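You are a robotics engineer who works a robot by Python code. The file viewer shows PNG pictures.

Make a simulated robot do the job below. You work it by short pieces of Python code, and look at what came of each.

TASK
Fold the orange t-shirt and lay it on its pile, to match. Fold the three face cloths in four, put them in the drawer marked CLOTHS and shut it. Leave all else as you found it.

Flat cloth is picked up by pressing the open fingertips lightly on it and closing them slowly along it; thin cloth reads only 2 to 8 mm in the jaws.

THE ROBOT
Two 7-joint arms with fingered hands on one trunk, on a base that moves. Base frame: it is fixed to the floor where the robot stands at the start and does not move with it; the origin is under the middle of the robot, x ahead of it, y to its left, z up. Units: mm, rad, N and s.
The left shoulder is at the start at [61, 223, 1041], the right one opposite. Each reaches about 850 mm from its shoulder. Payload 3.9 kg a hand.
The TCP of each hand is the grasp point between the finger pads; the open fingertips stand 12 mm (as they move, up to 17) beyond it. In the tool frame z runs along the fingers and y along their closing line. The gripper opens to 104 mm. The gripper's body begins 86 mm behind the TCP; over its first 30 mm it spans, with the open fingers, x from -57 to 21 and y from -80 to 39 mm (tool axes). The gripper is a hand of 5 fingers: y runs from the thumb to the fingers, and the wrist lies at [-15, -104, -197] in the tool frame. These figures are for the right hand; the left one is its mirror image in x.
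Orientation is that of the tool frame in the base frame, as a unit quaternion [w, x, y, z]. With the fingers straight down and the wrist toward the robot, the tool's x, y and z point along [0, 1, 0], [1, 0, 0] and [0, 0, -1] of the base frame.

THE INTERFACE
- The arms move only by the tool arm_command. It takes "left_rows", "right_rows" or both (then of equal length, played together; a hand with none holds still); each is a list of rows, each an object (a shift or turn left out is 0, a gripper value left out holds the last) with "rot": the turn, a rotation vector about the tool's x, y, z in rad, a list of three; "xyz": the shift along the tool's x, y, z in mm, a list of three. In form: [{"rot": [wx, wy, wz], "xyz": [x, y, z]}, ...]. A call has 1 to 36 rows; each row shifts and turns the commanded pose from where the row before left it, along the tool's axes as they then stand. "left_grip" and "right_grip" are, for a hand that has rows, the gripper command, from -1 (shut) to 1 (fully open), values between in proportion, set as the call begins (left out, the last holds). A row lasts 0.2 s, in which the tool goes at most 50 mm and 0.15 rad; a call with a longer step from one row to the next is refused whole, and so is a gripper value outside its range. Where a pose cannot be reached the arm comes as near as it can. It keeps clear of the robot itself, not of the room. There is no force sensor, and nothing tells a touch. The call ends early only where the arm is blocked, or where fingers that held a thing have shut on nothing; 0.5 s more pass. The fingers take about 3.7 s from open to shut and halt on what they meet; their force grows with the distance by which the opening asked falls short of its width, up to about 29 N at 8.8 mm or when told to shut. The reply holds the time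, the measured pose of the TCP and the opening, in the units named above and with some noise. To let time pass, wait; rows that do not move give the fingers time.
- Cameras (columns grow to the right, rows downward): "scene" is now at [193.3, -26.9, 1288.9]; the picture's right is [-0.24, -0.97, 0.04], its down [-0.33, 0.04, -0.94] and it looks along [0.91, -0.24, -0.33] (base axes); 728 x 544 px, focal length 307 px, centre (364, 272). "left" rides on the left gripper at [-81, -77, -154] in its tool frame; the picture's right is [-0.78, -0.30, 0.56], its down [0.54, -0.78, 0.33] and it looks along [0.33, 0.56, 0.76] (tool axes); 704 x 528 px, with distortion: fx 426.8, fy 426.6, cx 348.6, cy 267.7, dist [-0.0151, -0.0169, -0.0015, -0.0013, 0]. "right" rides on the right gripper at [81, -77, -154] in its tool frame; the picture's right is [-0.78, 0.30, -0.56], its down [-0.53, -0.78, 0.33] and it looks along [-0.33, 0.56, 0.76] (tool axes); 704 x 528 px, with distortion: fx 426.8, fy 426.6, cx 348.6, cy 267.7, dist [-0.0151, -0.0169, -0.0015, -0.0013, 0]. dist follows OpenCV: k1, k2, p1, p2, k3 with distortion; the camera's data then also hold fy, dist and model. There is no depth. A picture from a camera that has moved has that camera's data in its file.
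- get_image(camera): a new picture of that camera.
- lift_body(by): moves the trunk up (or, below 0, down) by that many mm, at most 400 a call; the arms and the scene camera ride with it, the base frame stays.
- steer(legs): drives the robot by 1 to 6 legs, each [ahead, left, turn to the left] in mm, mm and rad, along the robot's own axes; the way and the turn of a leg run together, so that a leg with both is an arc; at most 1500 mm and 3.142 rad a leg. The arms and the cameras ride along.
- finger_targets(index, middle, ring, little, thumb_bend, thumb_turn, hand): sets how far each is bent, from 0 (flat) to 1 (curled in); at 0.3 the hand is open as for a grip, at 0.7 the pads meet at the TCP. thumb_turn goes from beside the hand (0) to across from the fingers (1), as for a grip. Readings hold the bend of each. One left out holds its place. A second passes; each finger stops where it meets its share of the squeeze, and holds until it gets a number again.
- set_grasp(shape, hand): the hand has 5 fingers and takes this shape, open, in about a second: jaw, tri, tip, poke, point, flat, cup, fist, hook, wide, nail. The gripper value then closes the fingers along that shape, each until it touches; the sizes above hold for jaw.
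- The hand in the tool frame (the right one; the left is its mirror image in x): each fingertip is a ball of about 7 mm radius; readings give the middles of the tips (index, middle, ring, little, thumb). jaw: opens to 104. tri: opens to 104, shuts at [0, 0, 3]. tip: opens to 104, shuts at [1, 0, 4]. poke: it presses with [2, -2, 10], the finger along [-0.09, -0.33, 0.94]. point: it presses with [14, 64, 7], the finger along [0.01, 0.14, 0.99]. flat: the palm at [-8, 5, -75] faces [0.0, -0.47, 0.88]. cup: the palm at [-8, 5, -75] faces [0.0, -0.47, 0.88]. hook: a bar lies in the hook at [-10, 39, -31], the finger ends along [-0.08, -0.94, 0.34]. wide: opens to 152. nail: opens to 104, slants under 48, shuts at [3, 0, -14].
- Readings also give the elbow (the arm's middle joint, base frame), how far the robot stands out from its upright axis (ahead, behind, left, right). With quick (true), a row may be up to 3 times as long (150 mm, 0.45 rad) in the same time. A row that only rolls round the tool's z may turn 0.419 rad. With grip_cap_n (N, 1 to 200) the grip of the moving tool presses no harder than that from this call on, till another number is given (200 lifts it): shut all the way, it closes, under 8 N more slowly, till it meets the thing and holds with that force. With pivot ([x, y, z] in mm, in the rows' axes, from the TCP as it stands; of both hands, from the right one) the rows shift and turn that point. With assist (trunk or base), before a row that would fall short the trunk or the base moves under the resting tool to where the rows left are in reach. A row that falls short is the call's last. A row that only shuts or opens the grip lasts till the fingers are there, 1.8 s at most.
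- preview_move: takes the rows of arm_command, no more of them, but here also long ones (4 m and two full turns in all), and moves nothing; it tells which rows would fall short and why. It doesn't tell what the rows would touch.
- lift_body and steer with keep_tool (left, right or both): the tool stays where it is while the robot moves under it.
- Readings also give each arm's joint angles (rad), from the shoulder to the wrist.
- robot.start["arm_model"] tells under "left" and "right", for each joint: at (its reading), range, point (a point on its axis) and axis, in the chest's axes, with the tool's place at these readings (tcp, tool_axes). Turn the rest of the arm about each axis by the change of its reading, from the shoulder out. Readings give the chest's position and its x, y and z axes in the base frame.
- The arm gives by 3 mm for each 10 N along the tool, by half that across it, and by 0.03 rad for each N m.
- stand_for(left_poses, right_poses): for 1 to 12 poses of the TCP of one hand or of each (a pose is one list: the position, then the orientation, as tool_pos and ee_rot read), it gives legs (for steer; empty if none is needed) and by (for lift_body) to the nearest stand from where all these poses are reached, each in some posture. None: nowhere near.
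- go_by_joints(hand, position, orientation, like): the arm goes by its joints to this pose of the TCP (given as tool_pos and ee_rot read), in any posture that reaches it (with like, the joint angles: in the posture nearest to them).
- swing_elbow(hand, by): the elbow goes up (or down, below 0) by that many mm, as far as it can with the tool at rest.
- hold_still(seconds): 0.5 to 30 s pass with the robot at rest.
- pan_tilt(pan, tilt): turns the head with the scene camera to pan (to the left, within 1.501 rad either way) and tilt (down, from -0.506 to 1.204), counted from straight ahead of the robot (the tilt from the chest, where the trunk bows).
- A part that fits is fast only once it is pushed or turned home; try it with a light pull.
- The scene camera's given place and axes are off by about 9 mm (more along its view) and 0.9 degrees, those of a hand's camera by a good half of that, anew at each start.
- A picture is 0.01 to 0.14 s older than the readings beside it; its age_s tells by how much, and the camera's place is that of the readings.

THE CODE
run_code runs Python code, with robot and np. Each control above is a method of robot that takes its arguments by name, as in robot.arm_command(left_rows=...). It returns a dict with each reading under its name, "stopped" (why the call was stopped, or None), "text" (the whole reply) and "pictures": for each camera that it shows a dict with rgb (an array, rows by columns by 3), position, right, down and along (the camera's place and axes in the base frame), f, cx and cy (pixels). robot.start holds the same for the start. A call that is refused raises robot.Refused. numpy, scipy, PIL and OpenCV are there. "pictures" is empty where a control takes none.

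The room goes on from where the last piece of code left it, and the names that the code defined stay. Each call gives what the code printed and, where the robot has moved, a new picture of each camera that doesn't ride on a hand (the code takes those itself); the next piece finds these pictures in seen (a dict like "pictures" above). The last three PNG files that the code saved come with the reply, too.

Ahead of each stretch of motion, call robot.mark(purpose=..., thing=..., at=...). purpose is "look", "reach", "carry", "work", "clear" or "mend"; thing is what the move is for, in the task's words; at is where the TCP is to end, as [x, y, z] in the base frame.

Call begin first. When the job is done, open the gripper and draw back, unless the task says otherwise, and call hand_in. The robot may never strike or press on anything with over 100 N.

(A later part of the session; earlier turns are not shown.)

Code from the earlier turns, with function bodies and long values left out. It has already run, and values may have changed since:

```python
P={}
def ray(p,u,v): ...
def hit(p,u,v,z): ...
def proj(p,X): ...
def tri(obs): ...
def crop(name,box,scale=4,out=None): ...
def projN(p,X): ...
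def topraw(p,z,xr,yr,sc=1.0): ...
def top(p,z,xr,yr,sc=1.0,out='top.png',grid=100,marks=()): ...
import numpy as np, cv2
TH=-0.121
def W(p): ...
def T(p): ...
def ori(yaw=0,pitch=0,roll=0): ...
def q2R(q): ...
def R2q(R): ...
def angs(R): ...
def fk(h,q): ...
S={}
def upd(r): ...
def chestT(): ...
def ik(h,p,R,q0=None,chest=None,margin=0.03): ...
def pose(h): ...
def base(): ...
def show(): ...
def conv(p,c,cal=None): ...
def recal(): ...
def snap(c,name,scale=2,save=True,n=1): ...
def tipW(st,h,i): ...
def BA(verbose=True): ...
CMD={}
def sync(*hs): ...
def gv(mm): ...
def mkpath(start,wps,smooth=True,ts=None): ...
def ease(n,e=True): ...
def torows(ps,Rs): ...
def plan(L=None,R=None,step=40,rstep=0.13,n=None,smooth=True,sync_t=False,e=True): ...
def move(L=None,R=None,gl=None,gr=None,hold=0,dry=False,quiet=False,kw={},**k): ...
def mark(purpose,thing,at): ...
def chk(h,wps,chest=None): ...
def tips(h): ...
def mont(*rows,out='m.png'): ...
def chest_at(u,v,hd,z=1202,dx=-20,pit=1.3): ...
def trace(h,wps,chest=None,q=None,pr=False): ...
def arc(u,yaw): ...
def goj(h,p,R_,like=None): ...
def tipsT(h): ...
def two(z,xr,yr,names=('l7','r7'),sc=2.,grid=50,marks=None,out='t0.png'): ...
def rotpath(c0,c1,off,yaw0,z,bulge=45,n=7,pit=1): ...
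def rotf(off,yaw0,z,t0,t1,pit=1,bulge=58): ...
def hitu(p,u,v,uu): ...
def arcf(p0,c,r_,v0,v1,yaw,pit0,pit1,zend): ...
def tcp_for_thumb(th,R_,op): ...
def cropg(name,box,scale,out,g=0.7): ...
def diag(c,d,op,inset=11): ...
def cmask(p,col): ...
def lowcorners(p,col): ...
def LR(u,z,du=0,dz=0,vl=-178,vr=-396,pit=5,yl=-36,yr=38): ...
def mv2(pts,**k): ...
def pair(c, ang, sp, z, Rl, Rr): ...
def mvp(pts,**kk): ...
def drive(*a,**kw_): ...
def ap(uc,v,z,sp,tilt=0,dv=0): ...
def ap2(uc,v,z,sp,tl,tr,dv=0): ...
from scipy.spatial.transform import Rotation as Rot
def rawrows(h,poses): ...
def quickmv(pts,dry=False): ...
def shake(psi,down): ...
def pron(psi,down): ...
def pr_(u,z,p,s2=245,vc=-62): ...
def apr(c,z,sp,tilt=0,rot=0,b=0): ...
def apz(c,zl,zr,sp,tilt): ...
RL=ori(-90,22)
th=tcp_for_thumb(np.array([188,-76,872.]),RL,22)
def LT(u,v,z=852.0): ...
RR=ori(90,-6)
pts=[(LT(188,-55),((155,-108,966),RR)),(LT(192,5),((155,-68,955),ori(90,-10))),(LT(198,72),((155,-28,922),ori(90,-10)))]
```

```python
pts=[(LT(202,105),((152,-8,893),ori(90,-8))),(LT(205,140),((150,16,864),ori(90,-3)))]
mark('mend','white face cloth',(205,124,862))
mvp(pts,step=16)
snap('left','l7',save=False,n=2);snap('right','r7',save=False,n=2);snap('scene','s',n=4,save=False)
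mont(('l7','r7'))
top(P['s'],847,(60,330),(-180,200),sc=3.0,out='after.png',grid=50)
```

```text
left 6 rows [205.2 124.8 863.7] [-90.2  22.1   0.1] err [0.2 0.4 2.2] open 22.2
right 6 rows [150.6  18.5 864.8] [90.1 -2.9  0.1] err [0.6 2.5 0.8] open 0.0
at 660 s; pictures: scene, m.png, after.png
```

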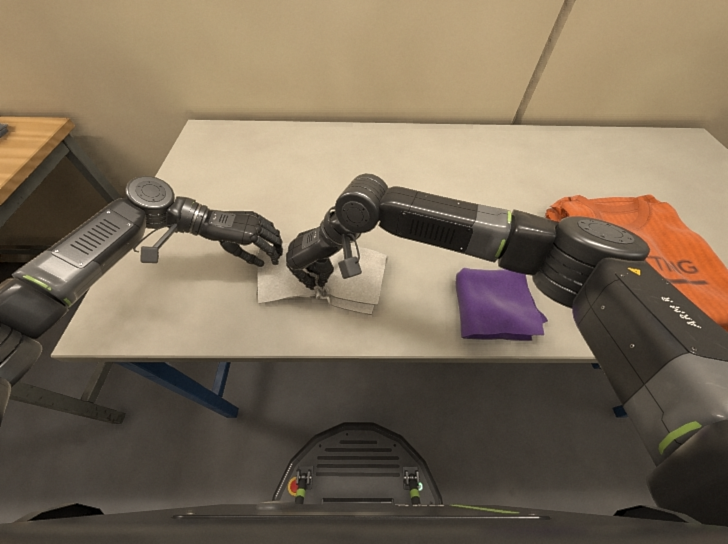

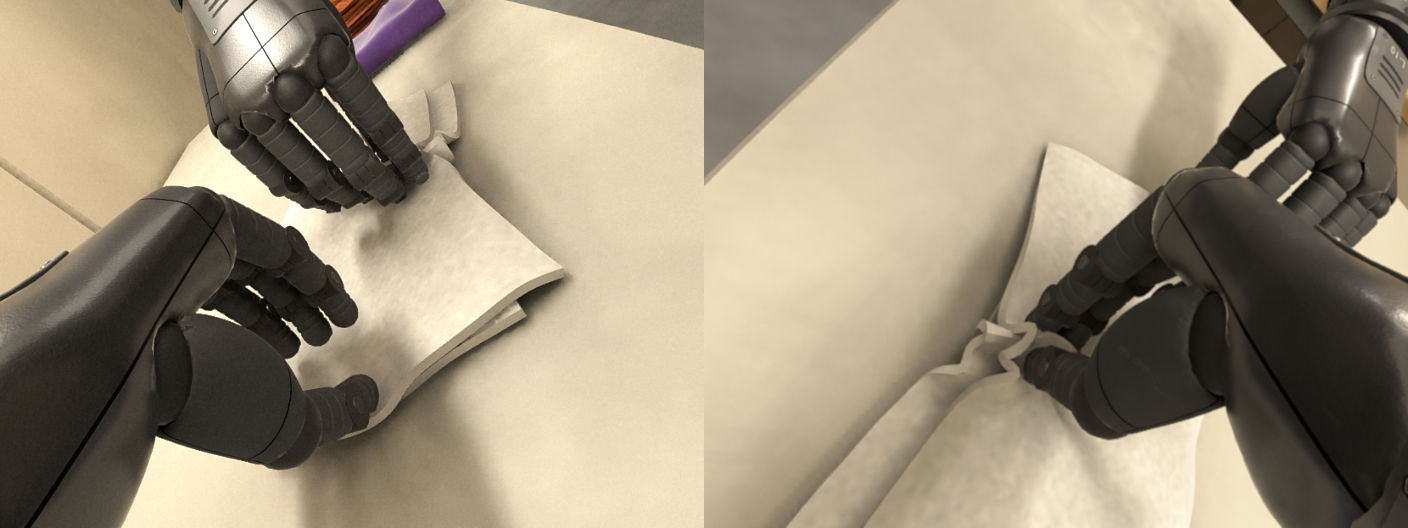

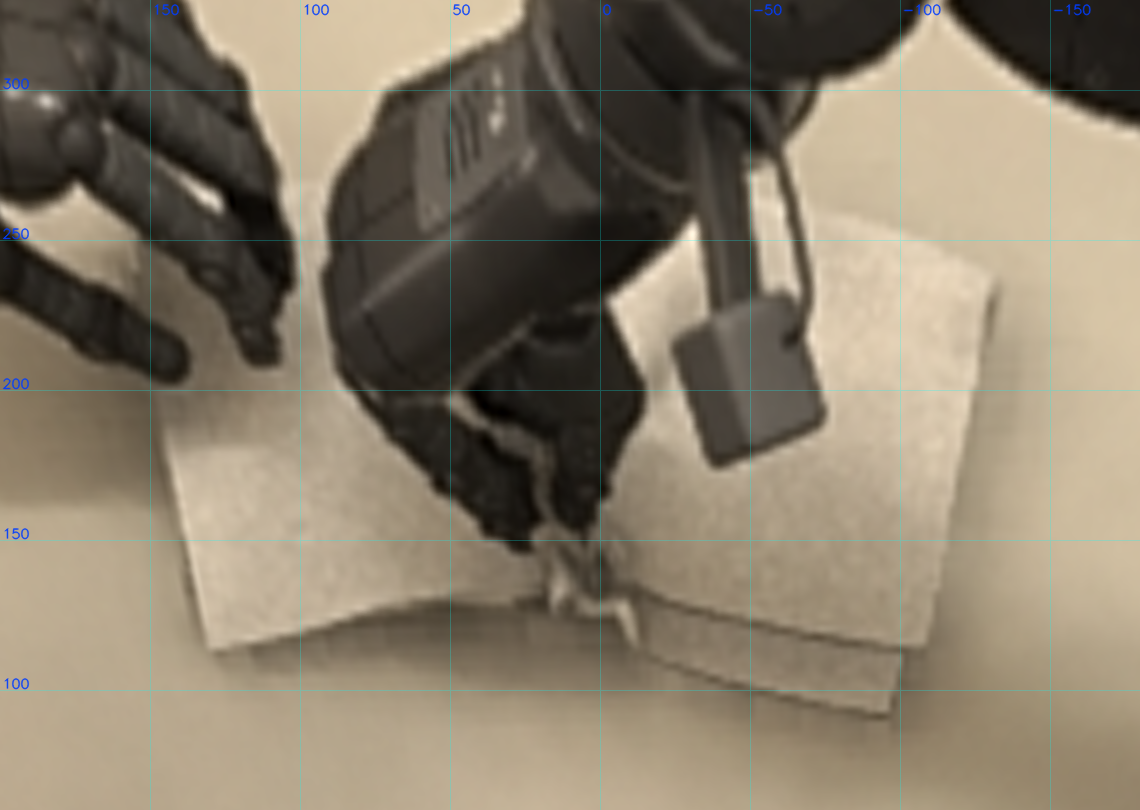

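```python
RRt=ori(90,22)
def RT(u,v,z=848.6): return (tcp_for_thumb(np.array([u,v,z]),RRt,26),RRt)
print(RT(102,-84,870))
mark('mend','white face cloth',RT(102,-84)[0])
move(R=[((150,16,868),ori(90,0))],gr=26,n=4,e=False)
move(R=[((146,8,905),ori(90,8)),((115,-55,900),ori(90,20)),RT(102,-84,866)])
print(tipsT('right'))
snap('left','l7',save=False,n=2);snap('right','r7',save=False,n=2);snap('scene','s',n=4,save=False)
mont(('l7','r7'))
top(P['r7'],846,(60,200),(-160,20),sc=4.0,out='b.png',grid=25,marks=[tipsT('right')[4]])
top(P['s'],847,(60,330),(-180,200),sc=3.0,out='after.png',grid=50)
```

```text
(array([102. , -66.6, 880.3]), array([[-1. ,  0. ,  0. ],
       [ 0. ,  0.9,  0.4],
       [ 0. ,  0.4, -0.9]]))
Traceback (most recent call last):
  File "code193", line 4, in <module>
    mark('mend','white face cloth',RT(102,-84)[0])
    ~~~~^^^^^^^^^^^^^^^^^^^^^^^^^^^^^^^^^^^^^^^^^^
  File "code12", line 55, in mark
    def mark(purpose,thing,at): robot.mark(purpose=purpose,thing=thing,at=[round(float(a),1) for a in W(at)])
                                                                                                      ~^^^^
ValueError: matmul: Input operand 0 does not have enough dimensions (has 0, gufunc core with signature (n?,k),(k,m?)->(n?,m?) requires 1)
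at 660 s; pictures: none, as the robot has not moved
```

```python
thumbR=RT
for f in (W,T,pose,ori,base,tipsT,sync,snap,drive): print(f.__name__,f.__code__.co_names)
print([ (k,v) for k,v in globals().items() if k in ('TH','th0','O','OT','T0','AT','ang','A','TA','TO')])
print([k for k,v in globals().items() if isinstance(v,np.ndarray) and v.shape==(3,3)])
print(S.keys())
```

```text
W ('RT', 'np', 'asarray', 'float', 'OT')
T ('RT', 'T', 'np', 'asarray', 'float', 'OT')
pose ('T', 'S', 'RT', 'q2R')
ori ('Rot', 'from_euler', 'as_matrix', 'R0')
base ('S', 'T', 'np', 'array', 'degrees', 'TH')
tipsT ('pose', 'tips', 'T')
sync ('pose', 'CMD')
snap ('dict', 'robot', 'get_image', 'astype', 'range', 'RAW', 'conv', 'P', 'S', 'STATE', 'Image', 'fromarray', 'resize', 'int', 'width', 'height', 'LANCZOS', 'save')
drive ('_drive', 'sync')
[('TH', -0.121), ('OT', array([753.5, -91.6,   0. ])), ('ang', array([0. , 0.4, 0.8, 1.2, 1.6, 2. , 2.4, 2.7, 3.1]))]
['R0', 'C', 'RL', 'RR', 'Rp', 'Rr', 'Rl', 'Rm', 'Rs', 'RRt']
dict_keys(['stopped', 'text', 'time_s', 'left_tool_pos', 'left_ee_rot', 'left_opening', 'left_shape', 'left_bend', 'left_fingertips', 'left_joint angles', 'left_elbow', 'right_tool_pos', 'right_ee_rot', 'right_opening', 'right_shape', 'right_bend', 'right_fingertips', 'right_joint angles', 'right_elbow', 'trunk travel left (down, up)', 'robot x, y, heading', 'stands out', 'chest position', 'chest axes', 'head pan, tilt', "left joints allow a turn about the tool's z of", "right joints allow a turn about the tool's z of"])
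at 660 s; pictures: none, as the robot has not moved
```

```python
RT=Rot.from_euler('z',TH).as_matrix()
print(pose('right')[0],CMD['right'][0] if isinstance(CMD['right'],(tuple,list)) else CMD['right'])
show()
def thR(u,v,z=848.6): return (tcp_for_thumb(np.array([u,v,z]),RRt,26),RRt)
thL=LT
```

```text
[150.6  18.5 864.8] [150.  16. 864.]
left [205.2 124.8 863.7] [-90.2  22.1   0.1] open 22.2 q [0.83, 0.79, -0.89, 1.26, 2.09, -1.26, -1.48] elb [ -72.6  369.6 1043. ]
right [150.6  18.5 864.8] [90.1 -2.9  0.1] open 0.0 q [1.21, 0.24, -1.47, 1.48, 1.43, -0.99, -0.4] elb [  47.9 -356.2 1083. ]
base [-273.2  -73.1   -0.1] chest [-292.3  -75.1 1201.4] pitch 1.3 trunk [-316.0, 75.0] t 659.7 None
at 660 s; pictures: none, as the robot has not moved
```

```python
mark('mend','white face cloth',thR(102,-84)[0])
move(R=[((150,16,868),ori(90,0))],gr=26,n=4,e=False)
move(R=[((146,8,905),ori(90,8)),((115,-50,900),ori(90,20)),thR(102,-84,866)])
print(tipsT('right'))
snap('left','l7',save=False,n=2);snap('right','r7',save=False,n=2);snap('scene','s',n=4,save=False)
mont(('l7','r7'))
top(P['r7'],846,(60,200),(-160,20),sc=4.0,out='b.png',grid=25,marks=[tipsT('right')[4]])
top(P['s'],847,(60,330),(-180,200),sc=3.0,out='after.png',grid=50)
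```

```text
right 4 rows [150.8  18.8 867.9] [90.1 -0.1  0.1] err [ 0.8  2.8 -0.1] open 26.8
right 5 rows [102.6 -64.9 876.6] [90.  22.  -0.2] err [0.6 1.7 0.3] open 26.6
[[ 96.9 -44.7 880.5]
 [113.5 -45.7 879.9]
 [129.4 -44.8 883.9]
 [144.8 -48.5 897.6]
 [103.8 -82.5 865.5]]
at 662 s; pictures: scene, m.png, b.png, after.png
```

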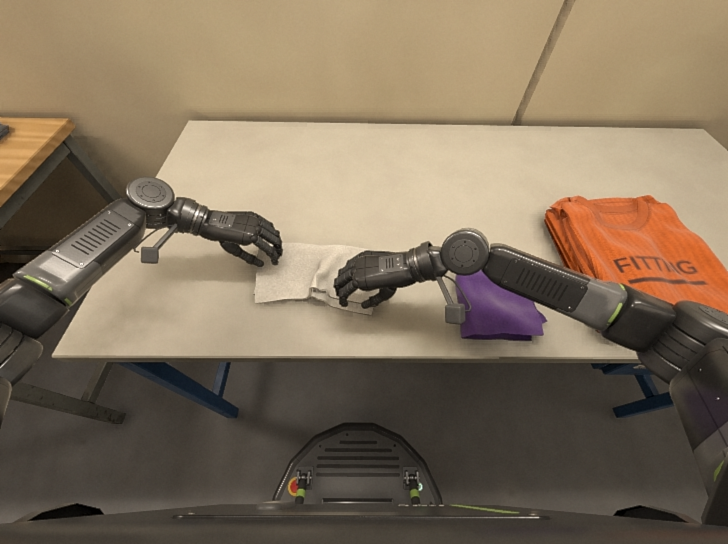

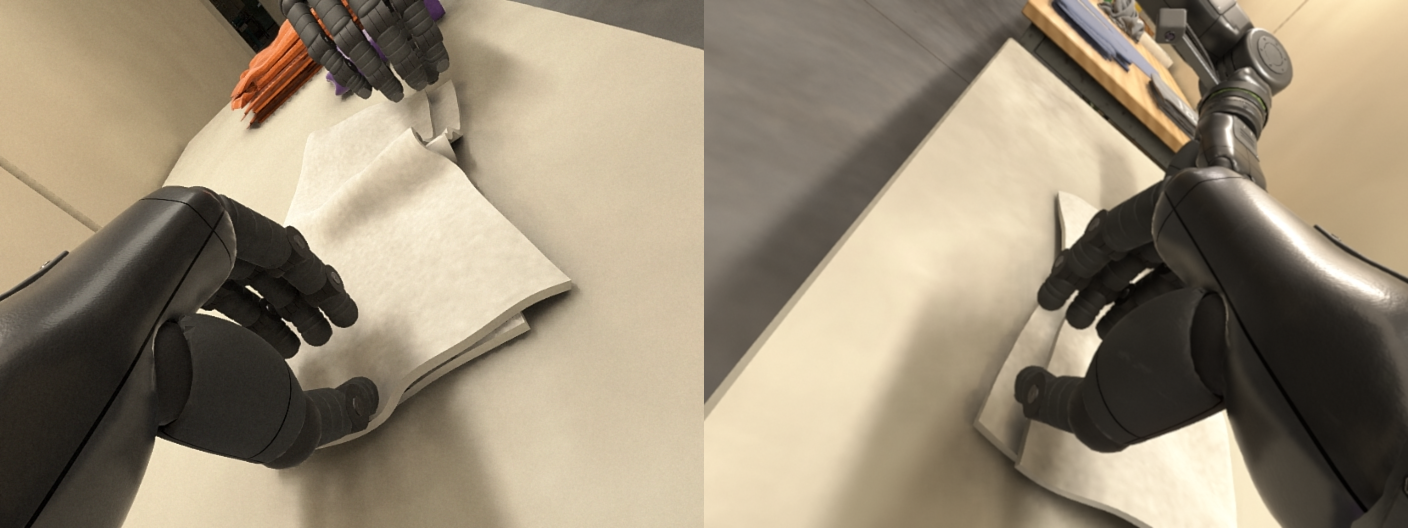

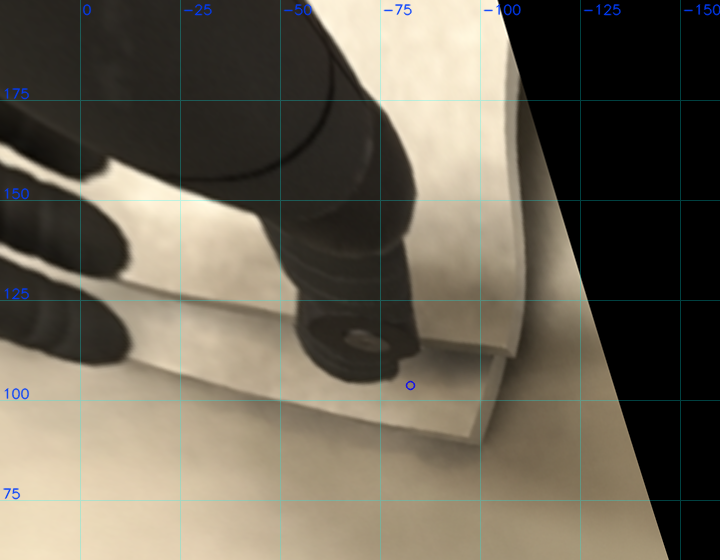

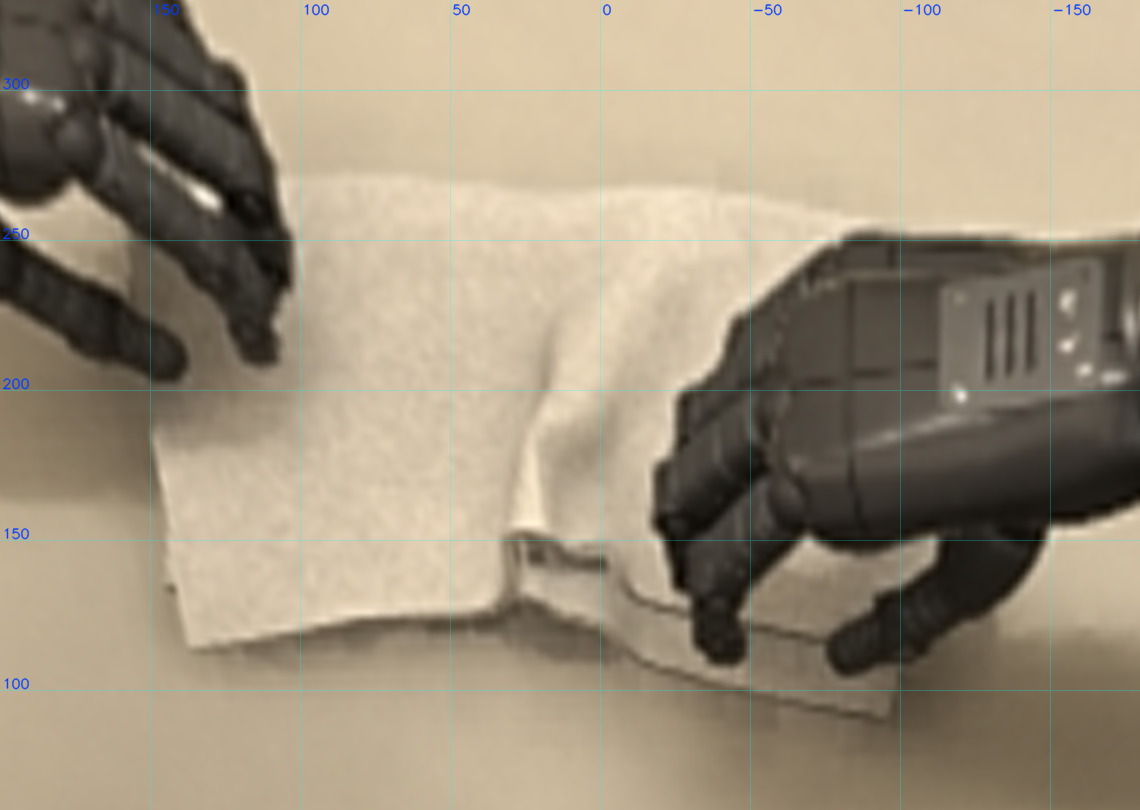

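```python
move(R=[thR(101,-85,848.8)],step=12)
print(tipsT('right')[4])
move(R=[thR(112,-112,848.8),thR(122,-130,848.8)],step=10)
print(tipsT('right')[4])
snap('left','l7',save=False,n=2);snap('right','r7',save=False,n=2);snap('scene','s',n=4,save=False)
mont(('l7','r7'))
top(P['s'],847,(60,330),(-180,200),sc=3.0,out='after.png',grid=50)
```

```text
right 2 rows [101.6 -65.8 861. ] [90.1 21.8 -0.2] err [0.6 1.8 1.9] open 26.7
[102.  -82.8 851. ]
right 6 rows [ 122.3 -109.9  862.2] [90.  22.  -0.3] err [0.3 2.7 3.1] open 25.6
[ 121.9 -127.6  852.1]
at 665 s; pictures: scene, m.png, after.png
```

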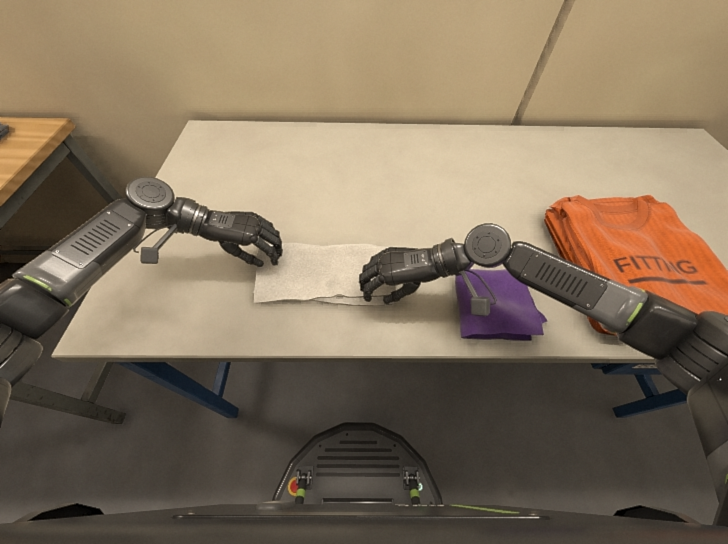

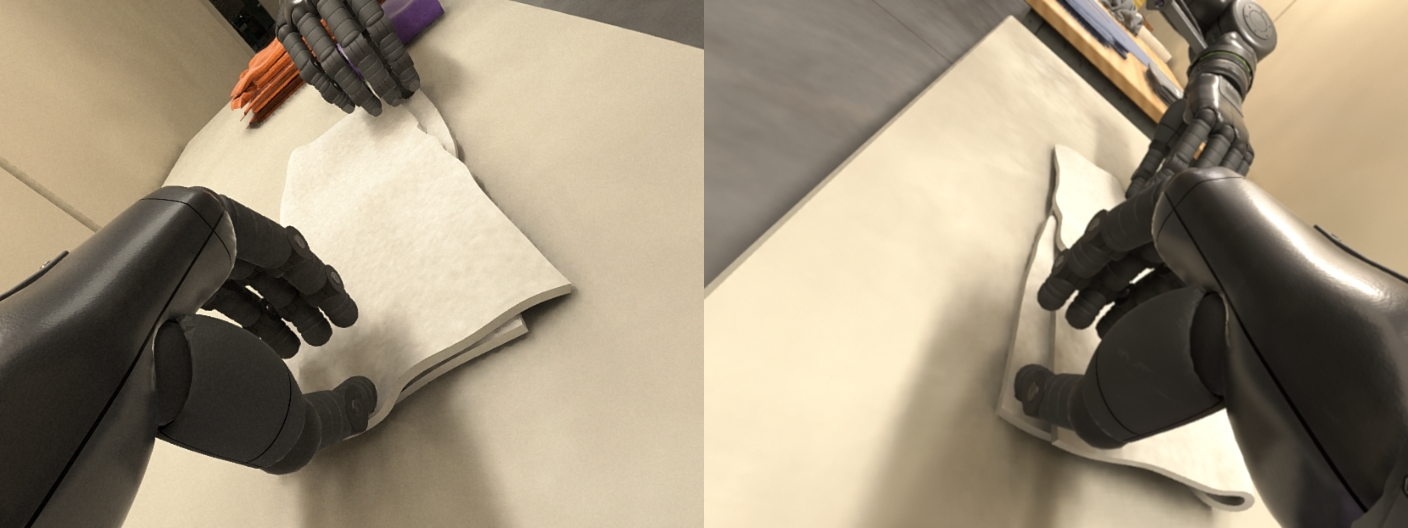

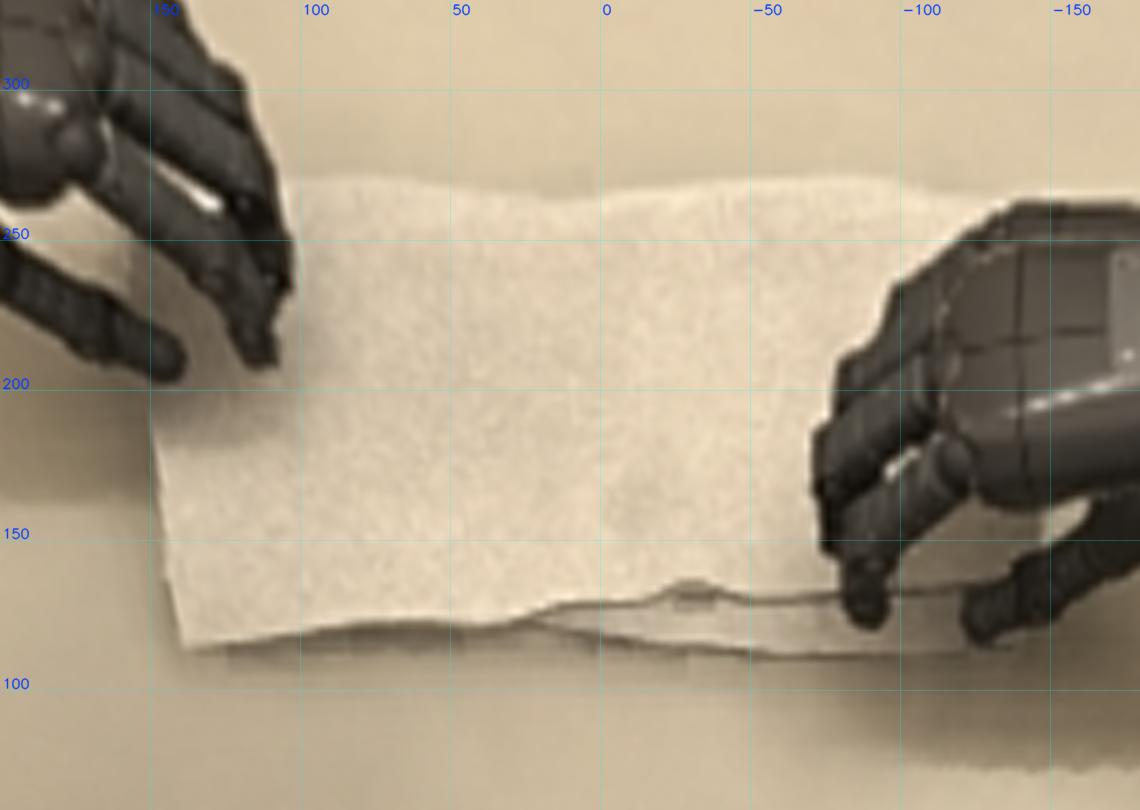

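```python
move(R=[thR(124,-137,848.8)],step=10)
mark('reach','white face cloth',(195,0,854))
move(L=[thL(205,140,872),((228,95,905),ori(-90,12))],R=[thR(124,-137,868),((135,-105,905),ori(90,12))],gl=46,gr=46)
snap('left','l7',save=False,n=2);snap('right','r7',save=False,n=2);snap('scene','s',n=6,save=False)
mont(('l7','r7'))
top(P['s'],847,(60,330),(-180,200),sc=3.0,out='after.png',grid=50)
two(847,(80,300),(-180,200),sc=1.9)
```

```text
right 1 rows [ 124.7 -116.8  862.1] [90.  21.8 -0.3] err [0.7 2.8 3. ] open 25.1
left 2 rows [228.5  95.3 904.4] [-89.9  12.   -0.1] err [ 0.5  0.3 -0.6] open 46.2
right 2 rows [ 135.9 -103.2  904.5] [90.  11.8 -0.1] err [ 0.9  1.8 -0.5] open 47.2
at 667 s; pictures: scene, m.png, after.png, t0.png
```

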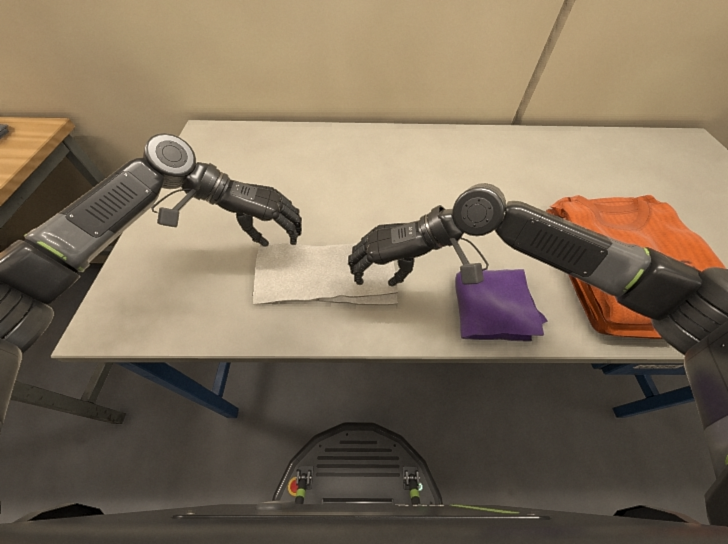

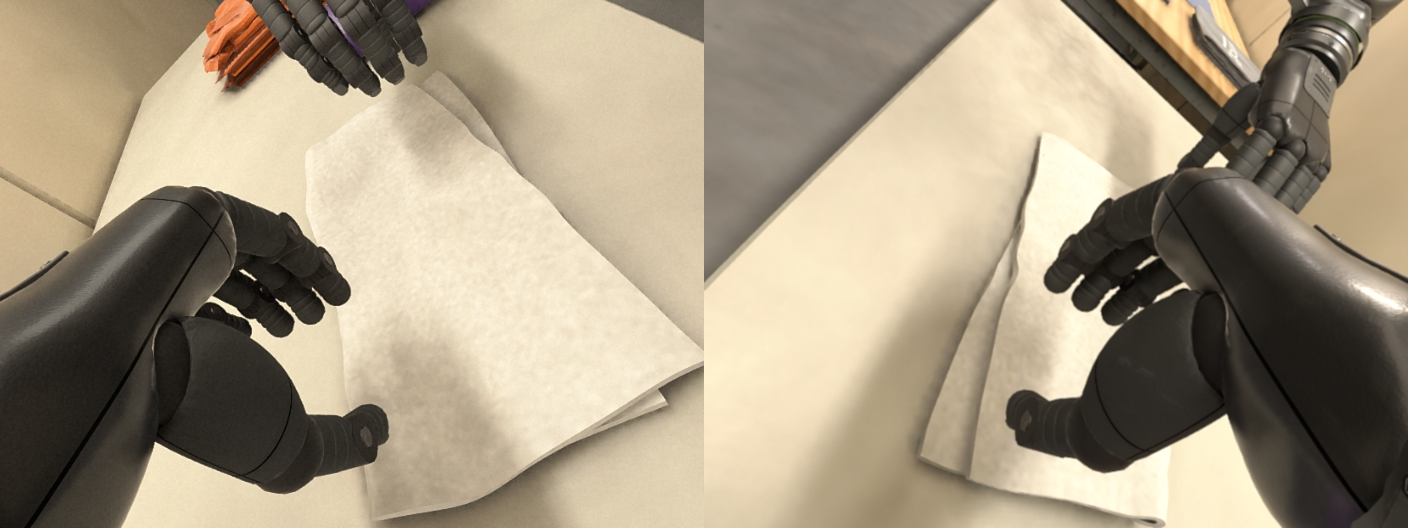

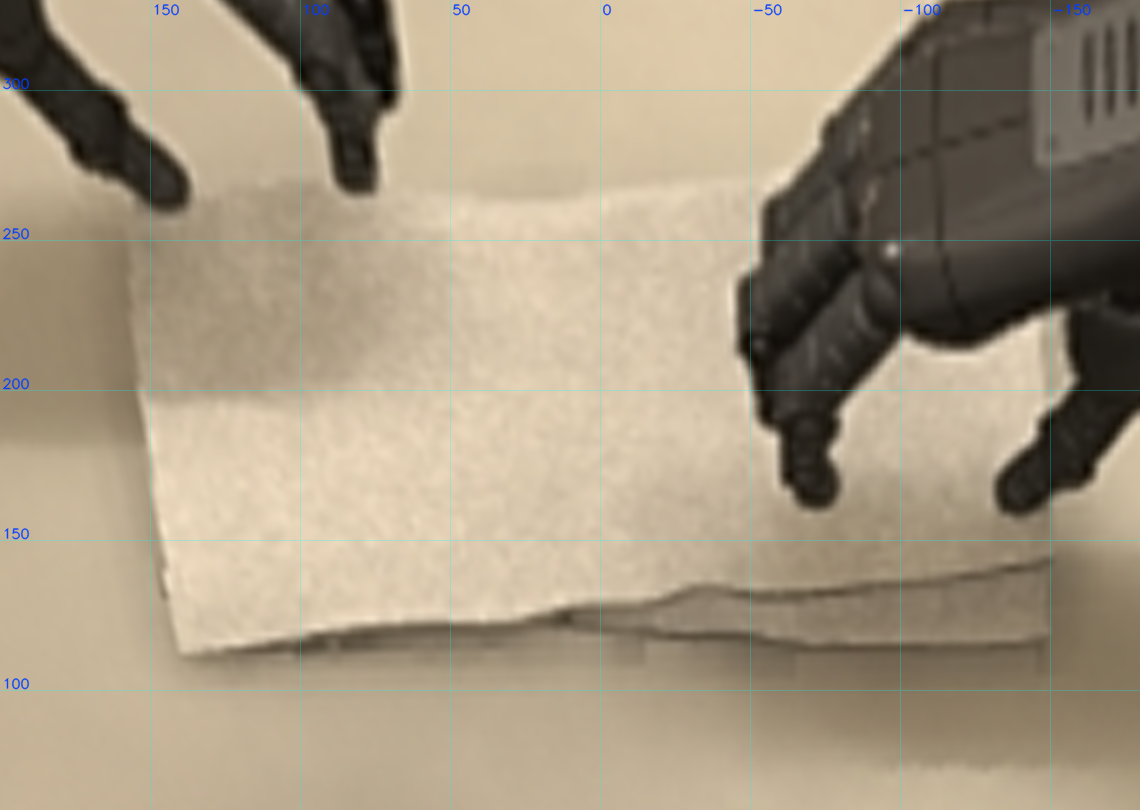

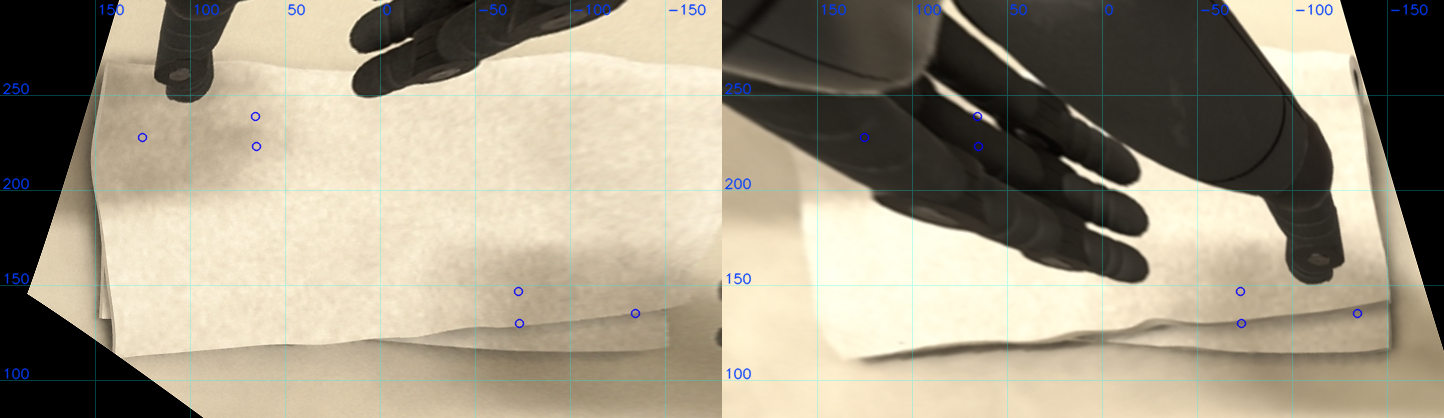

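```python
c2=(191.5,5)
w=[(((243,60,895),ori(-88,6)),((141,-55,895),ori(92,6))),apr(c2,876,99,0,3.4,2.6),apr(c2,853.8,99,0,3.4,2.6)]
r=mvp(w,dry=True)
if 'every row is in reach' in r['text']:
    mvp(w[:2]);mvp(w[2:],step=14)
    print(tipsT('left'));print(tipsT('right'))
    mvp([w[2]],gl=0,gr=0,n=8,e=False,hold=3)
    print(tipsT('left'));print(tipsT('right'))
    snap('left','l7',save=False);snap('right','r7',save=False);snap('scene','s',save=False,n=3)
    mont(('l7','r7'))
    top(P['s'],847,(60,330),(-180,200),sc=3.0,out='after.png',grid=50)
```

```text
6 rows; every row is in reach
left fingertips at the last pose, as now bent (base frame): [[986.0, -142.0, 852.0], [1003.0, -143.0, 852.0], [1019.0, -145.0, 856.0], [1035.0, -147.0, 868.0], [996.0, -82.0, 850.0]]
right fingertips at the last pose, as now bent (base frame): [[891.0, -75.0, 851.0], [908.0, -76.0, 851.0], [924.0, -77.0, 854.0], [939.0, -76.0, 867.0], [894.0, -137.0, 849.0]]
left 3 rows [241.8   8.6 876.3] [-86.7   2.8  -0.1] err [0.9 0.6 0.3] open 46.2
right 3 rows [142.6   3.9 875.6] [93.5  2.6  0.1] err [ 0.5  1.8 -0.4] open 47.2
left 2 rows [241.3   8.1 857.8] [-86.7   2.8  -0. ] err [0.4 0.2 4. ] open 46.2
right 2 rows [142.5   4.4 857.2] [93.4  2.6 -0. ] err [0.4 2.4 3.4] open 47.4
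[[237.6 -21.9 854.7]
 [254.  -21.2 855.6]
 [270.5 -21.2 858.6]
 [286.2 -20.9 871.1]
 [239.3  39.1 853.7]]
[[134.7  34.1 854.1]
 [151.6  35.5 854.6]
 [167.5  35.7 857.6]
 [183.3  37.9 870.6]
 [144.  -27.1 853.6]]
left 11 rows [241.3   7.8 858.4] [-86.7   2.9  -0. ] err [ 0.4 -0.1  4.6] open 0.0
right 11 rows [143.5   4.9 858.1] [93.5  2.9 -0.3] err [1.4 2.8 4.3] open 0.0
[[234.5   1.5 853.5]
 [249.4   3.1 854.3]
 [268.5   9.9 856.9]
 [284.8   8.9 870.4]
 [239.8  19.9 854.8]]
[[137.3   9.9 853.7]
 [155.3  10.1 851.8]
 [171.    8.4 856.2]
 [186.4   9.8 870.2]
 [144.7  -7.4 854.7]]
at 674 s; pictures: scene, m.png, after.png
```

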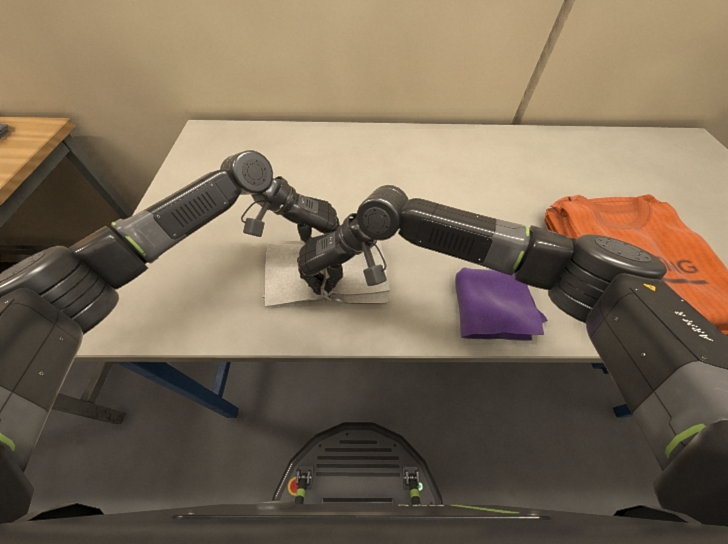

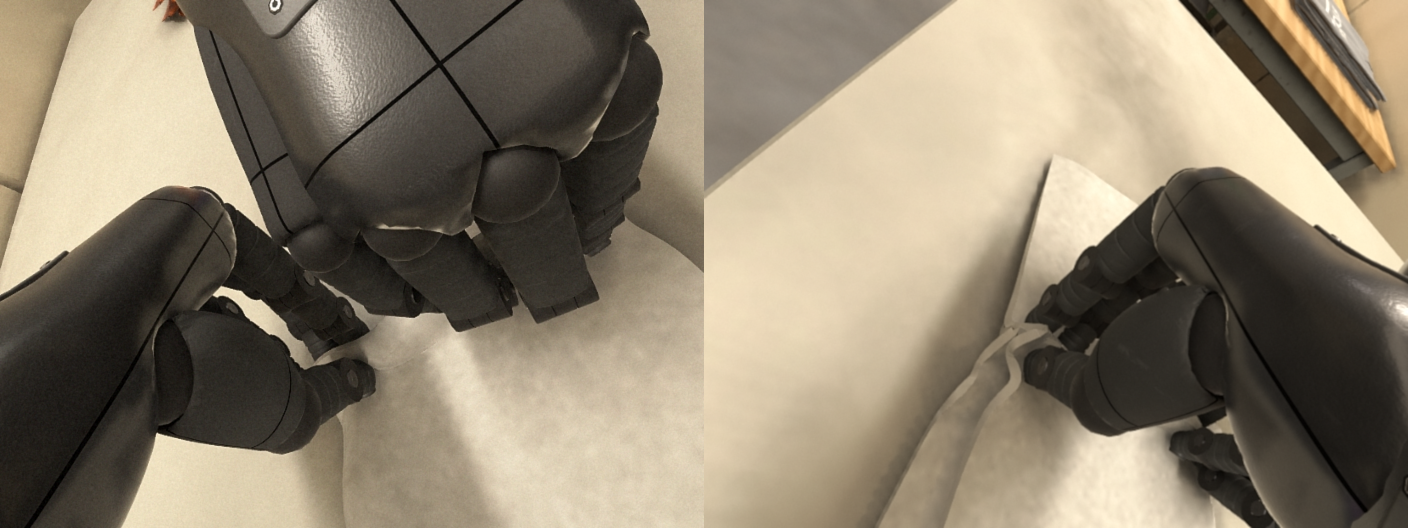

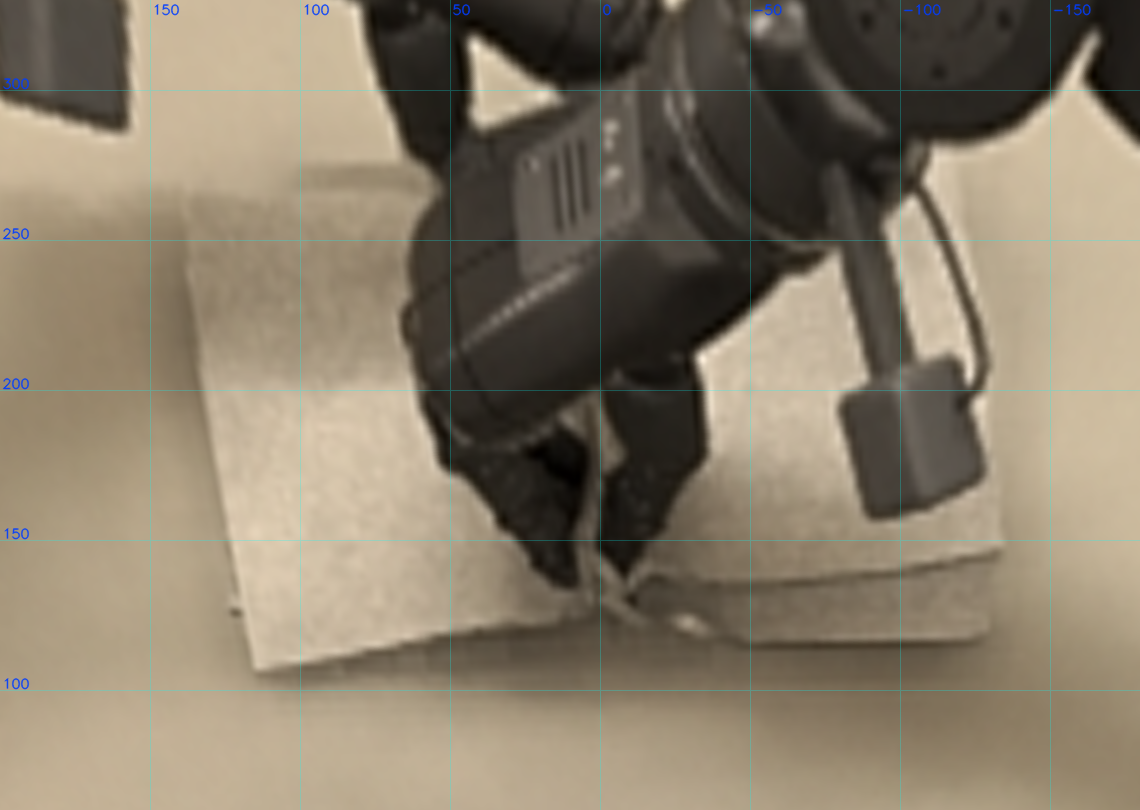

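```python
def apd(u,v,z,tilt,sp=102,dv=2):
    return (((u+sp/2,v-dv,z),ori(-90,tilt)),((u-sp/2,v+dv,z),ori(90,-tilt)))
uc=128; v0=55
lift=[apr((190,6),890,100,0,3,2),apd(180,12,955,-2,101),apd(155,30,1008,-14),apd(uc,v0,1012,-46)]
B0=apd(uc,v0,1004,-50);B1=apd(uc,v0-76,958,-44);B2=apd(uc,v0-112,924,-37);B3=apd(uc,v0-158,873,-25)
r=mvp(lift+[B0,B1,B2,B3],dry=True)
if 'every row is in reach' in r['text']:
    mark('work','white face cloth',(uc,v0,1012))
    mvp(lift,step=22)
    robot.hold_still(seconds=0.5)
    snap('left','l7',save=False);snap('right','r7',save=False);snap('scene','s',save=False,n=3)
    mont(('l7','r7'))
    crop('s',(220,200,350,330),7,'c.png')
```

```text
21 rows; every row is in reach
left fingertips at the last pose, as now bent (base frame): [[912.0, -219.0, 867.0], [927.0, -221.0, 868.0], [946.0, -219.0, 873.0], [961.0, -229.0, 884.0], [920.0, -205.0, 876.0]]
right fingertips at the last pose, as now bent (base frame): [[813.0, -192.0, 870.0], [831.0, -195.0, 869.0], [847.0, -200.0, 872.0], [861.0, -208.0, 885.0], [817.0, -210.0, 865.0]]
left 20 rows [ 179.    52.9 1012.7] [-89.9 -46.   -0.1] err [-0.  -0.1  0.7] open 0.0
right 20 rows [  78.1   58.  1012.2] [90.1 46.   0.1] err [1.1 1.  0.2] open 0.0
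at 680 s; pictures: scene, m.png, c.png
```

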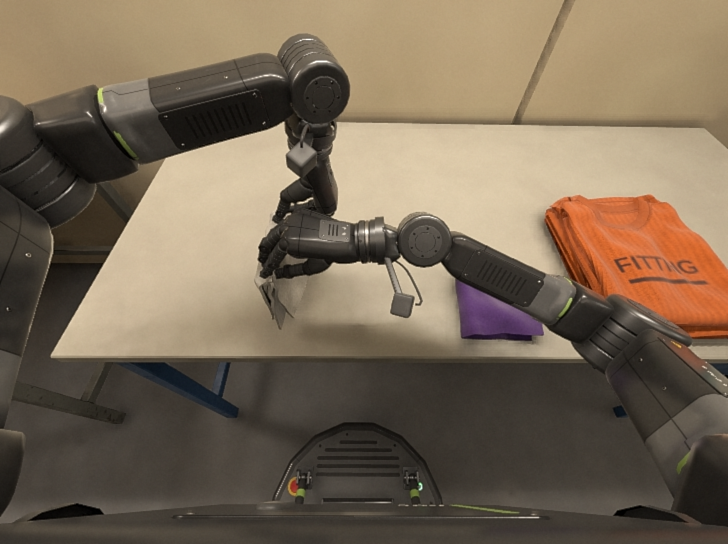

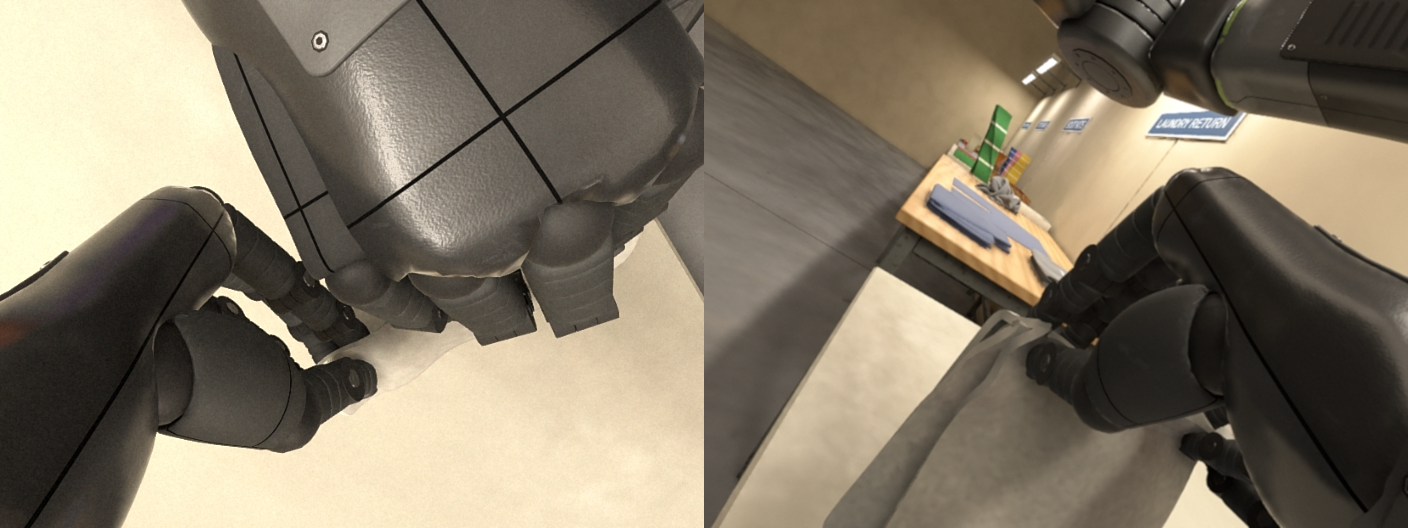

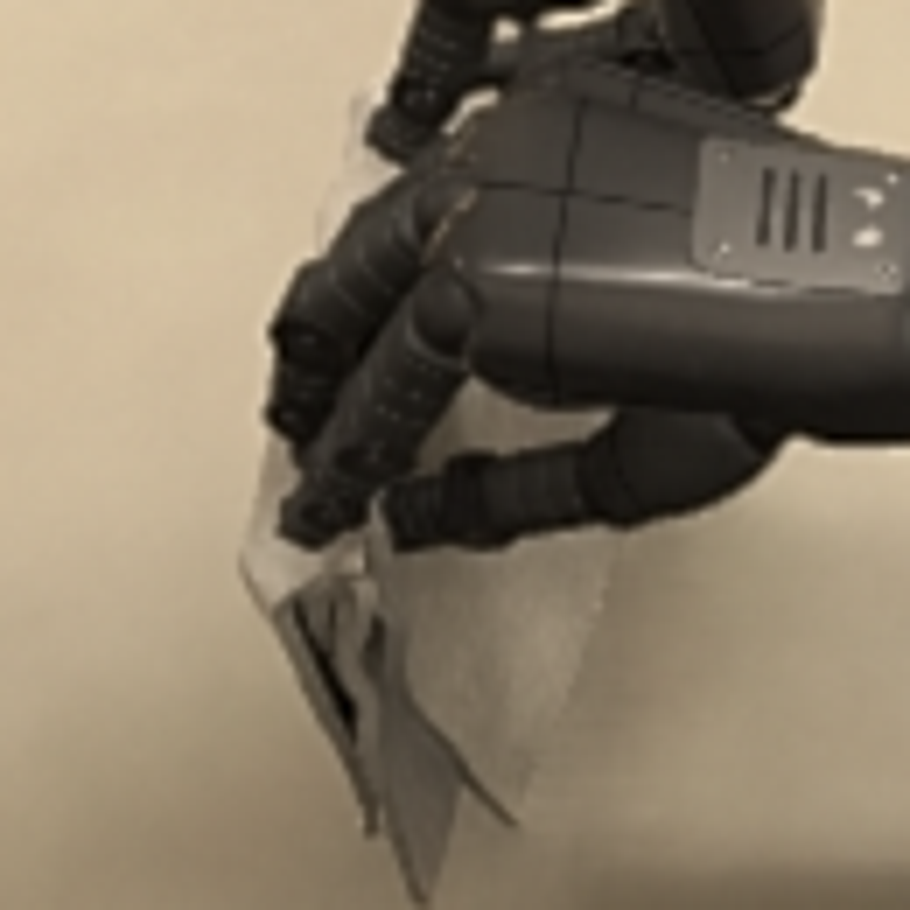

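```python
for nm,(x,y) in dict(B=(293.6,318),Bp=(280.3,329.6),A=(273,319.3),far=(309,277)).items():
    print(nm,[np.round(hit(P['s'],x,y,z)) for z in (860,875,890)])
for nm,(x,y) in dict(e1=(825-704,525),e2=(885-704,525)).items(): print(nm,[np.round(hit(P['r7'],x,y,z)) for z in (880,900)])
```

```text
B [array([ 75.,  51., 860.]), array([ 68.,  47., 875.]), array([ 61.,  44., 890.])]
Bp [array([ 51.,  72., 860.]), array([ 45.,  68., 875.]), array([ 38.,  64., 890.])]
A [array([ 72.,  89., 860.]), array([ 65.,  84., 875.]), array([ 58.,  80., 890.])]
far [array([168.,  32., 860.]), array([159.,  29., 875.]), array([149.,  26., 890.])]
e1 [array([ 46.,  56., 880.]), array([ 41.,  38., 900.])]
e2 [array([ 74.,  67., 880.]), array([ 66.,  48., 900.])]
at 680 s; pictures: none, as the robot has not moved
```

```python
mark('work','white face cloth',(uc,v0-158,873))
mvp([apd(uc,v0,1002,-52)])
quickmv([apd(uc,v0-80,960,-45),apd(uc,v0-120,924,-38)])
mvp([apd(uc,v0-166,874,-27)])
snap('left','l7',save=False);snap('right','r7',save=False);snap('scene','s',n=4,save=False)
mont(('l7','r7'))
top(P['s'],850,(0,260),(-200,100),sc=3.5,out='after.png',grid=50)
```

```text
left 1 rows [ 179.4   52.9 1002.3] [-89.9 -52.2   0.1] err [ 0.4 -0.1  0.3] open 0.0
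right 1 rows [  78.7   57.9 1002.1] [90.  52.   0.1] err [1.7 0.9 0.1] open 0.0
left [179.1 -66.8 924. ] [-89.6 -38.1   0.2] open 0.0 q [1.48, 0.13, -1.59, 1.35, 1.46, -1.53, -0.34] elb [  70.4  171.4 1164. ]
right [ 78.2 -62.1 923.9] [90.4 38.1 -0.3] open 0.0 q [0.65, 0.73, -0.99, 1.92, 1.95, -0.7, -1.1] elb [ -94.3 -504.4 1002. ]
base [-273.1  -73.    -0.1] chest [-292.1  -76.2 1202.2] pitch 1.3 trunk [-316.0, 75.0] t 681.4 None
left 2 rows [ 179.4 -114.6  875. ] [-90.3 -27.1  -0.2] err [ 0.4 -1.6  1. ] open 0.0
right 2 rows [  78.2 -109.2  874.6] [90.1 27.3 -0.3] err [ 1.2 -0.2  0.6] open 0.0
at 682 s; pictures: scene, m.png, after.png
```

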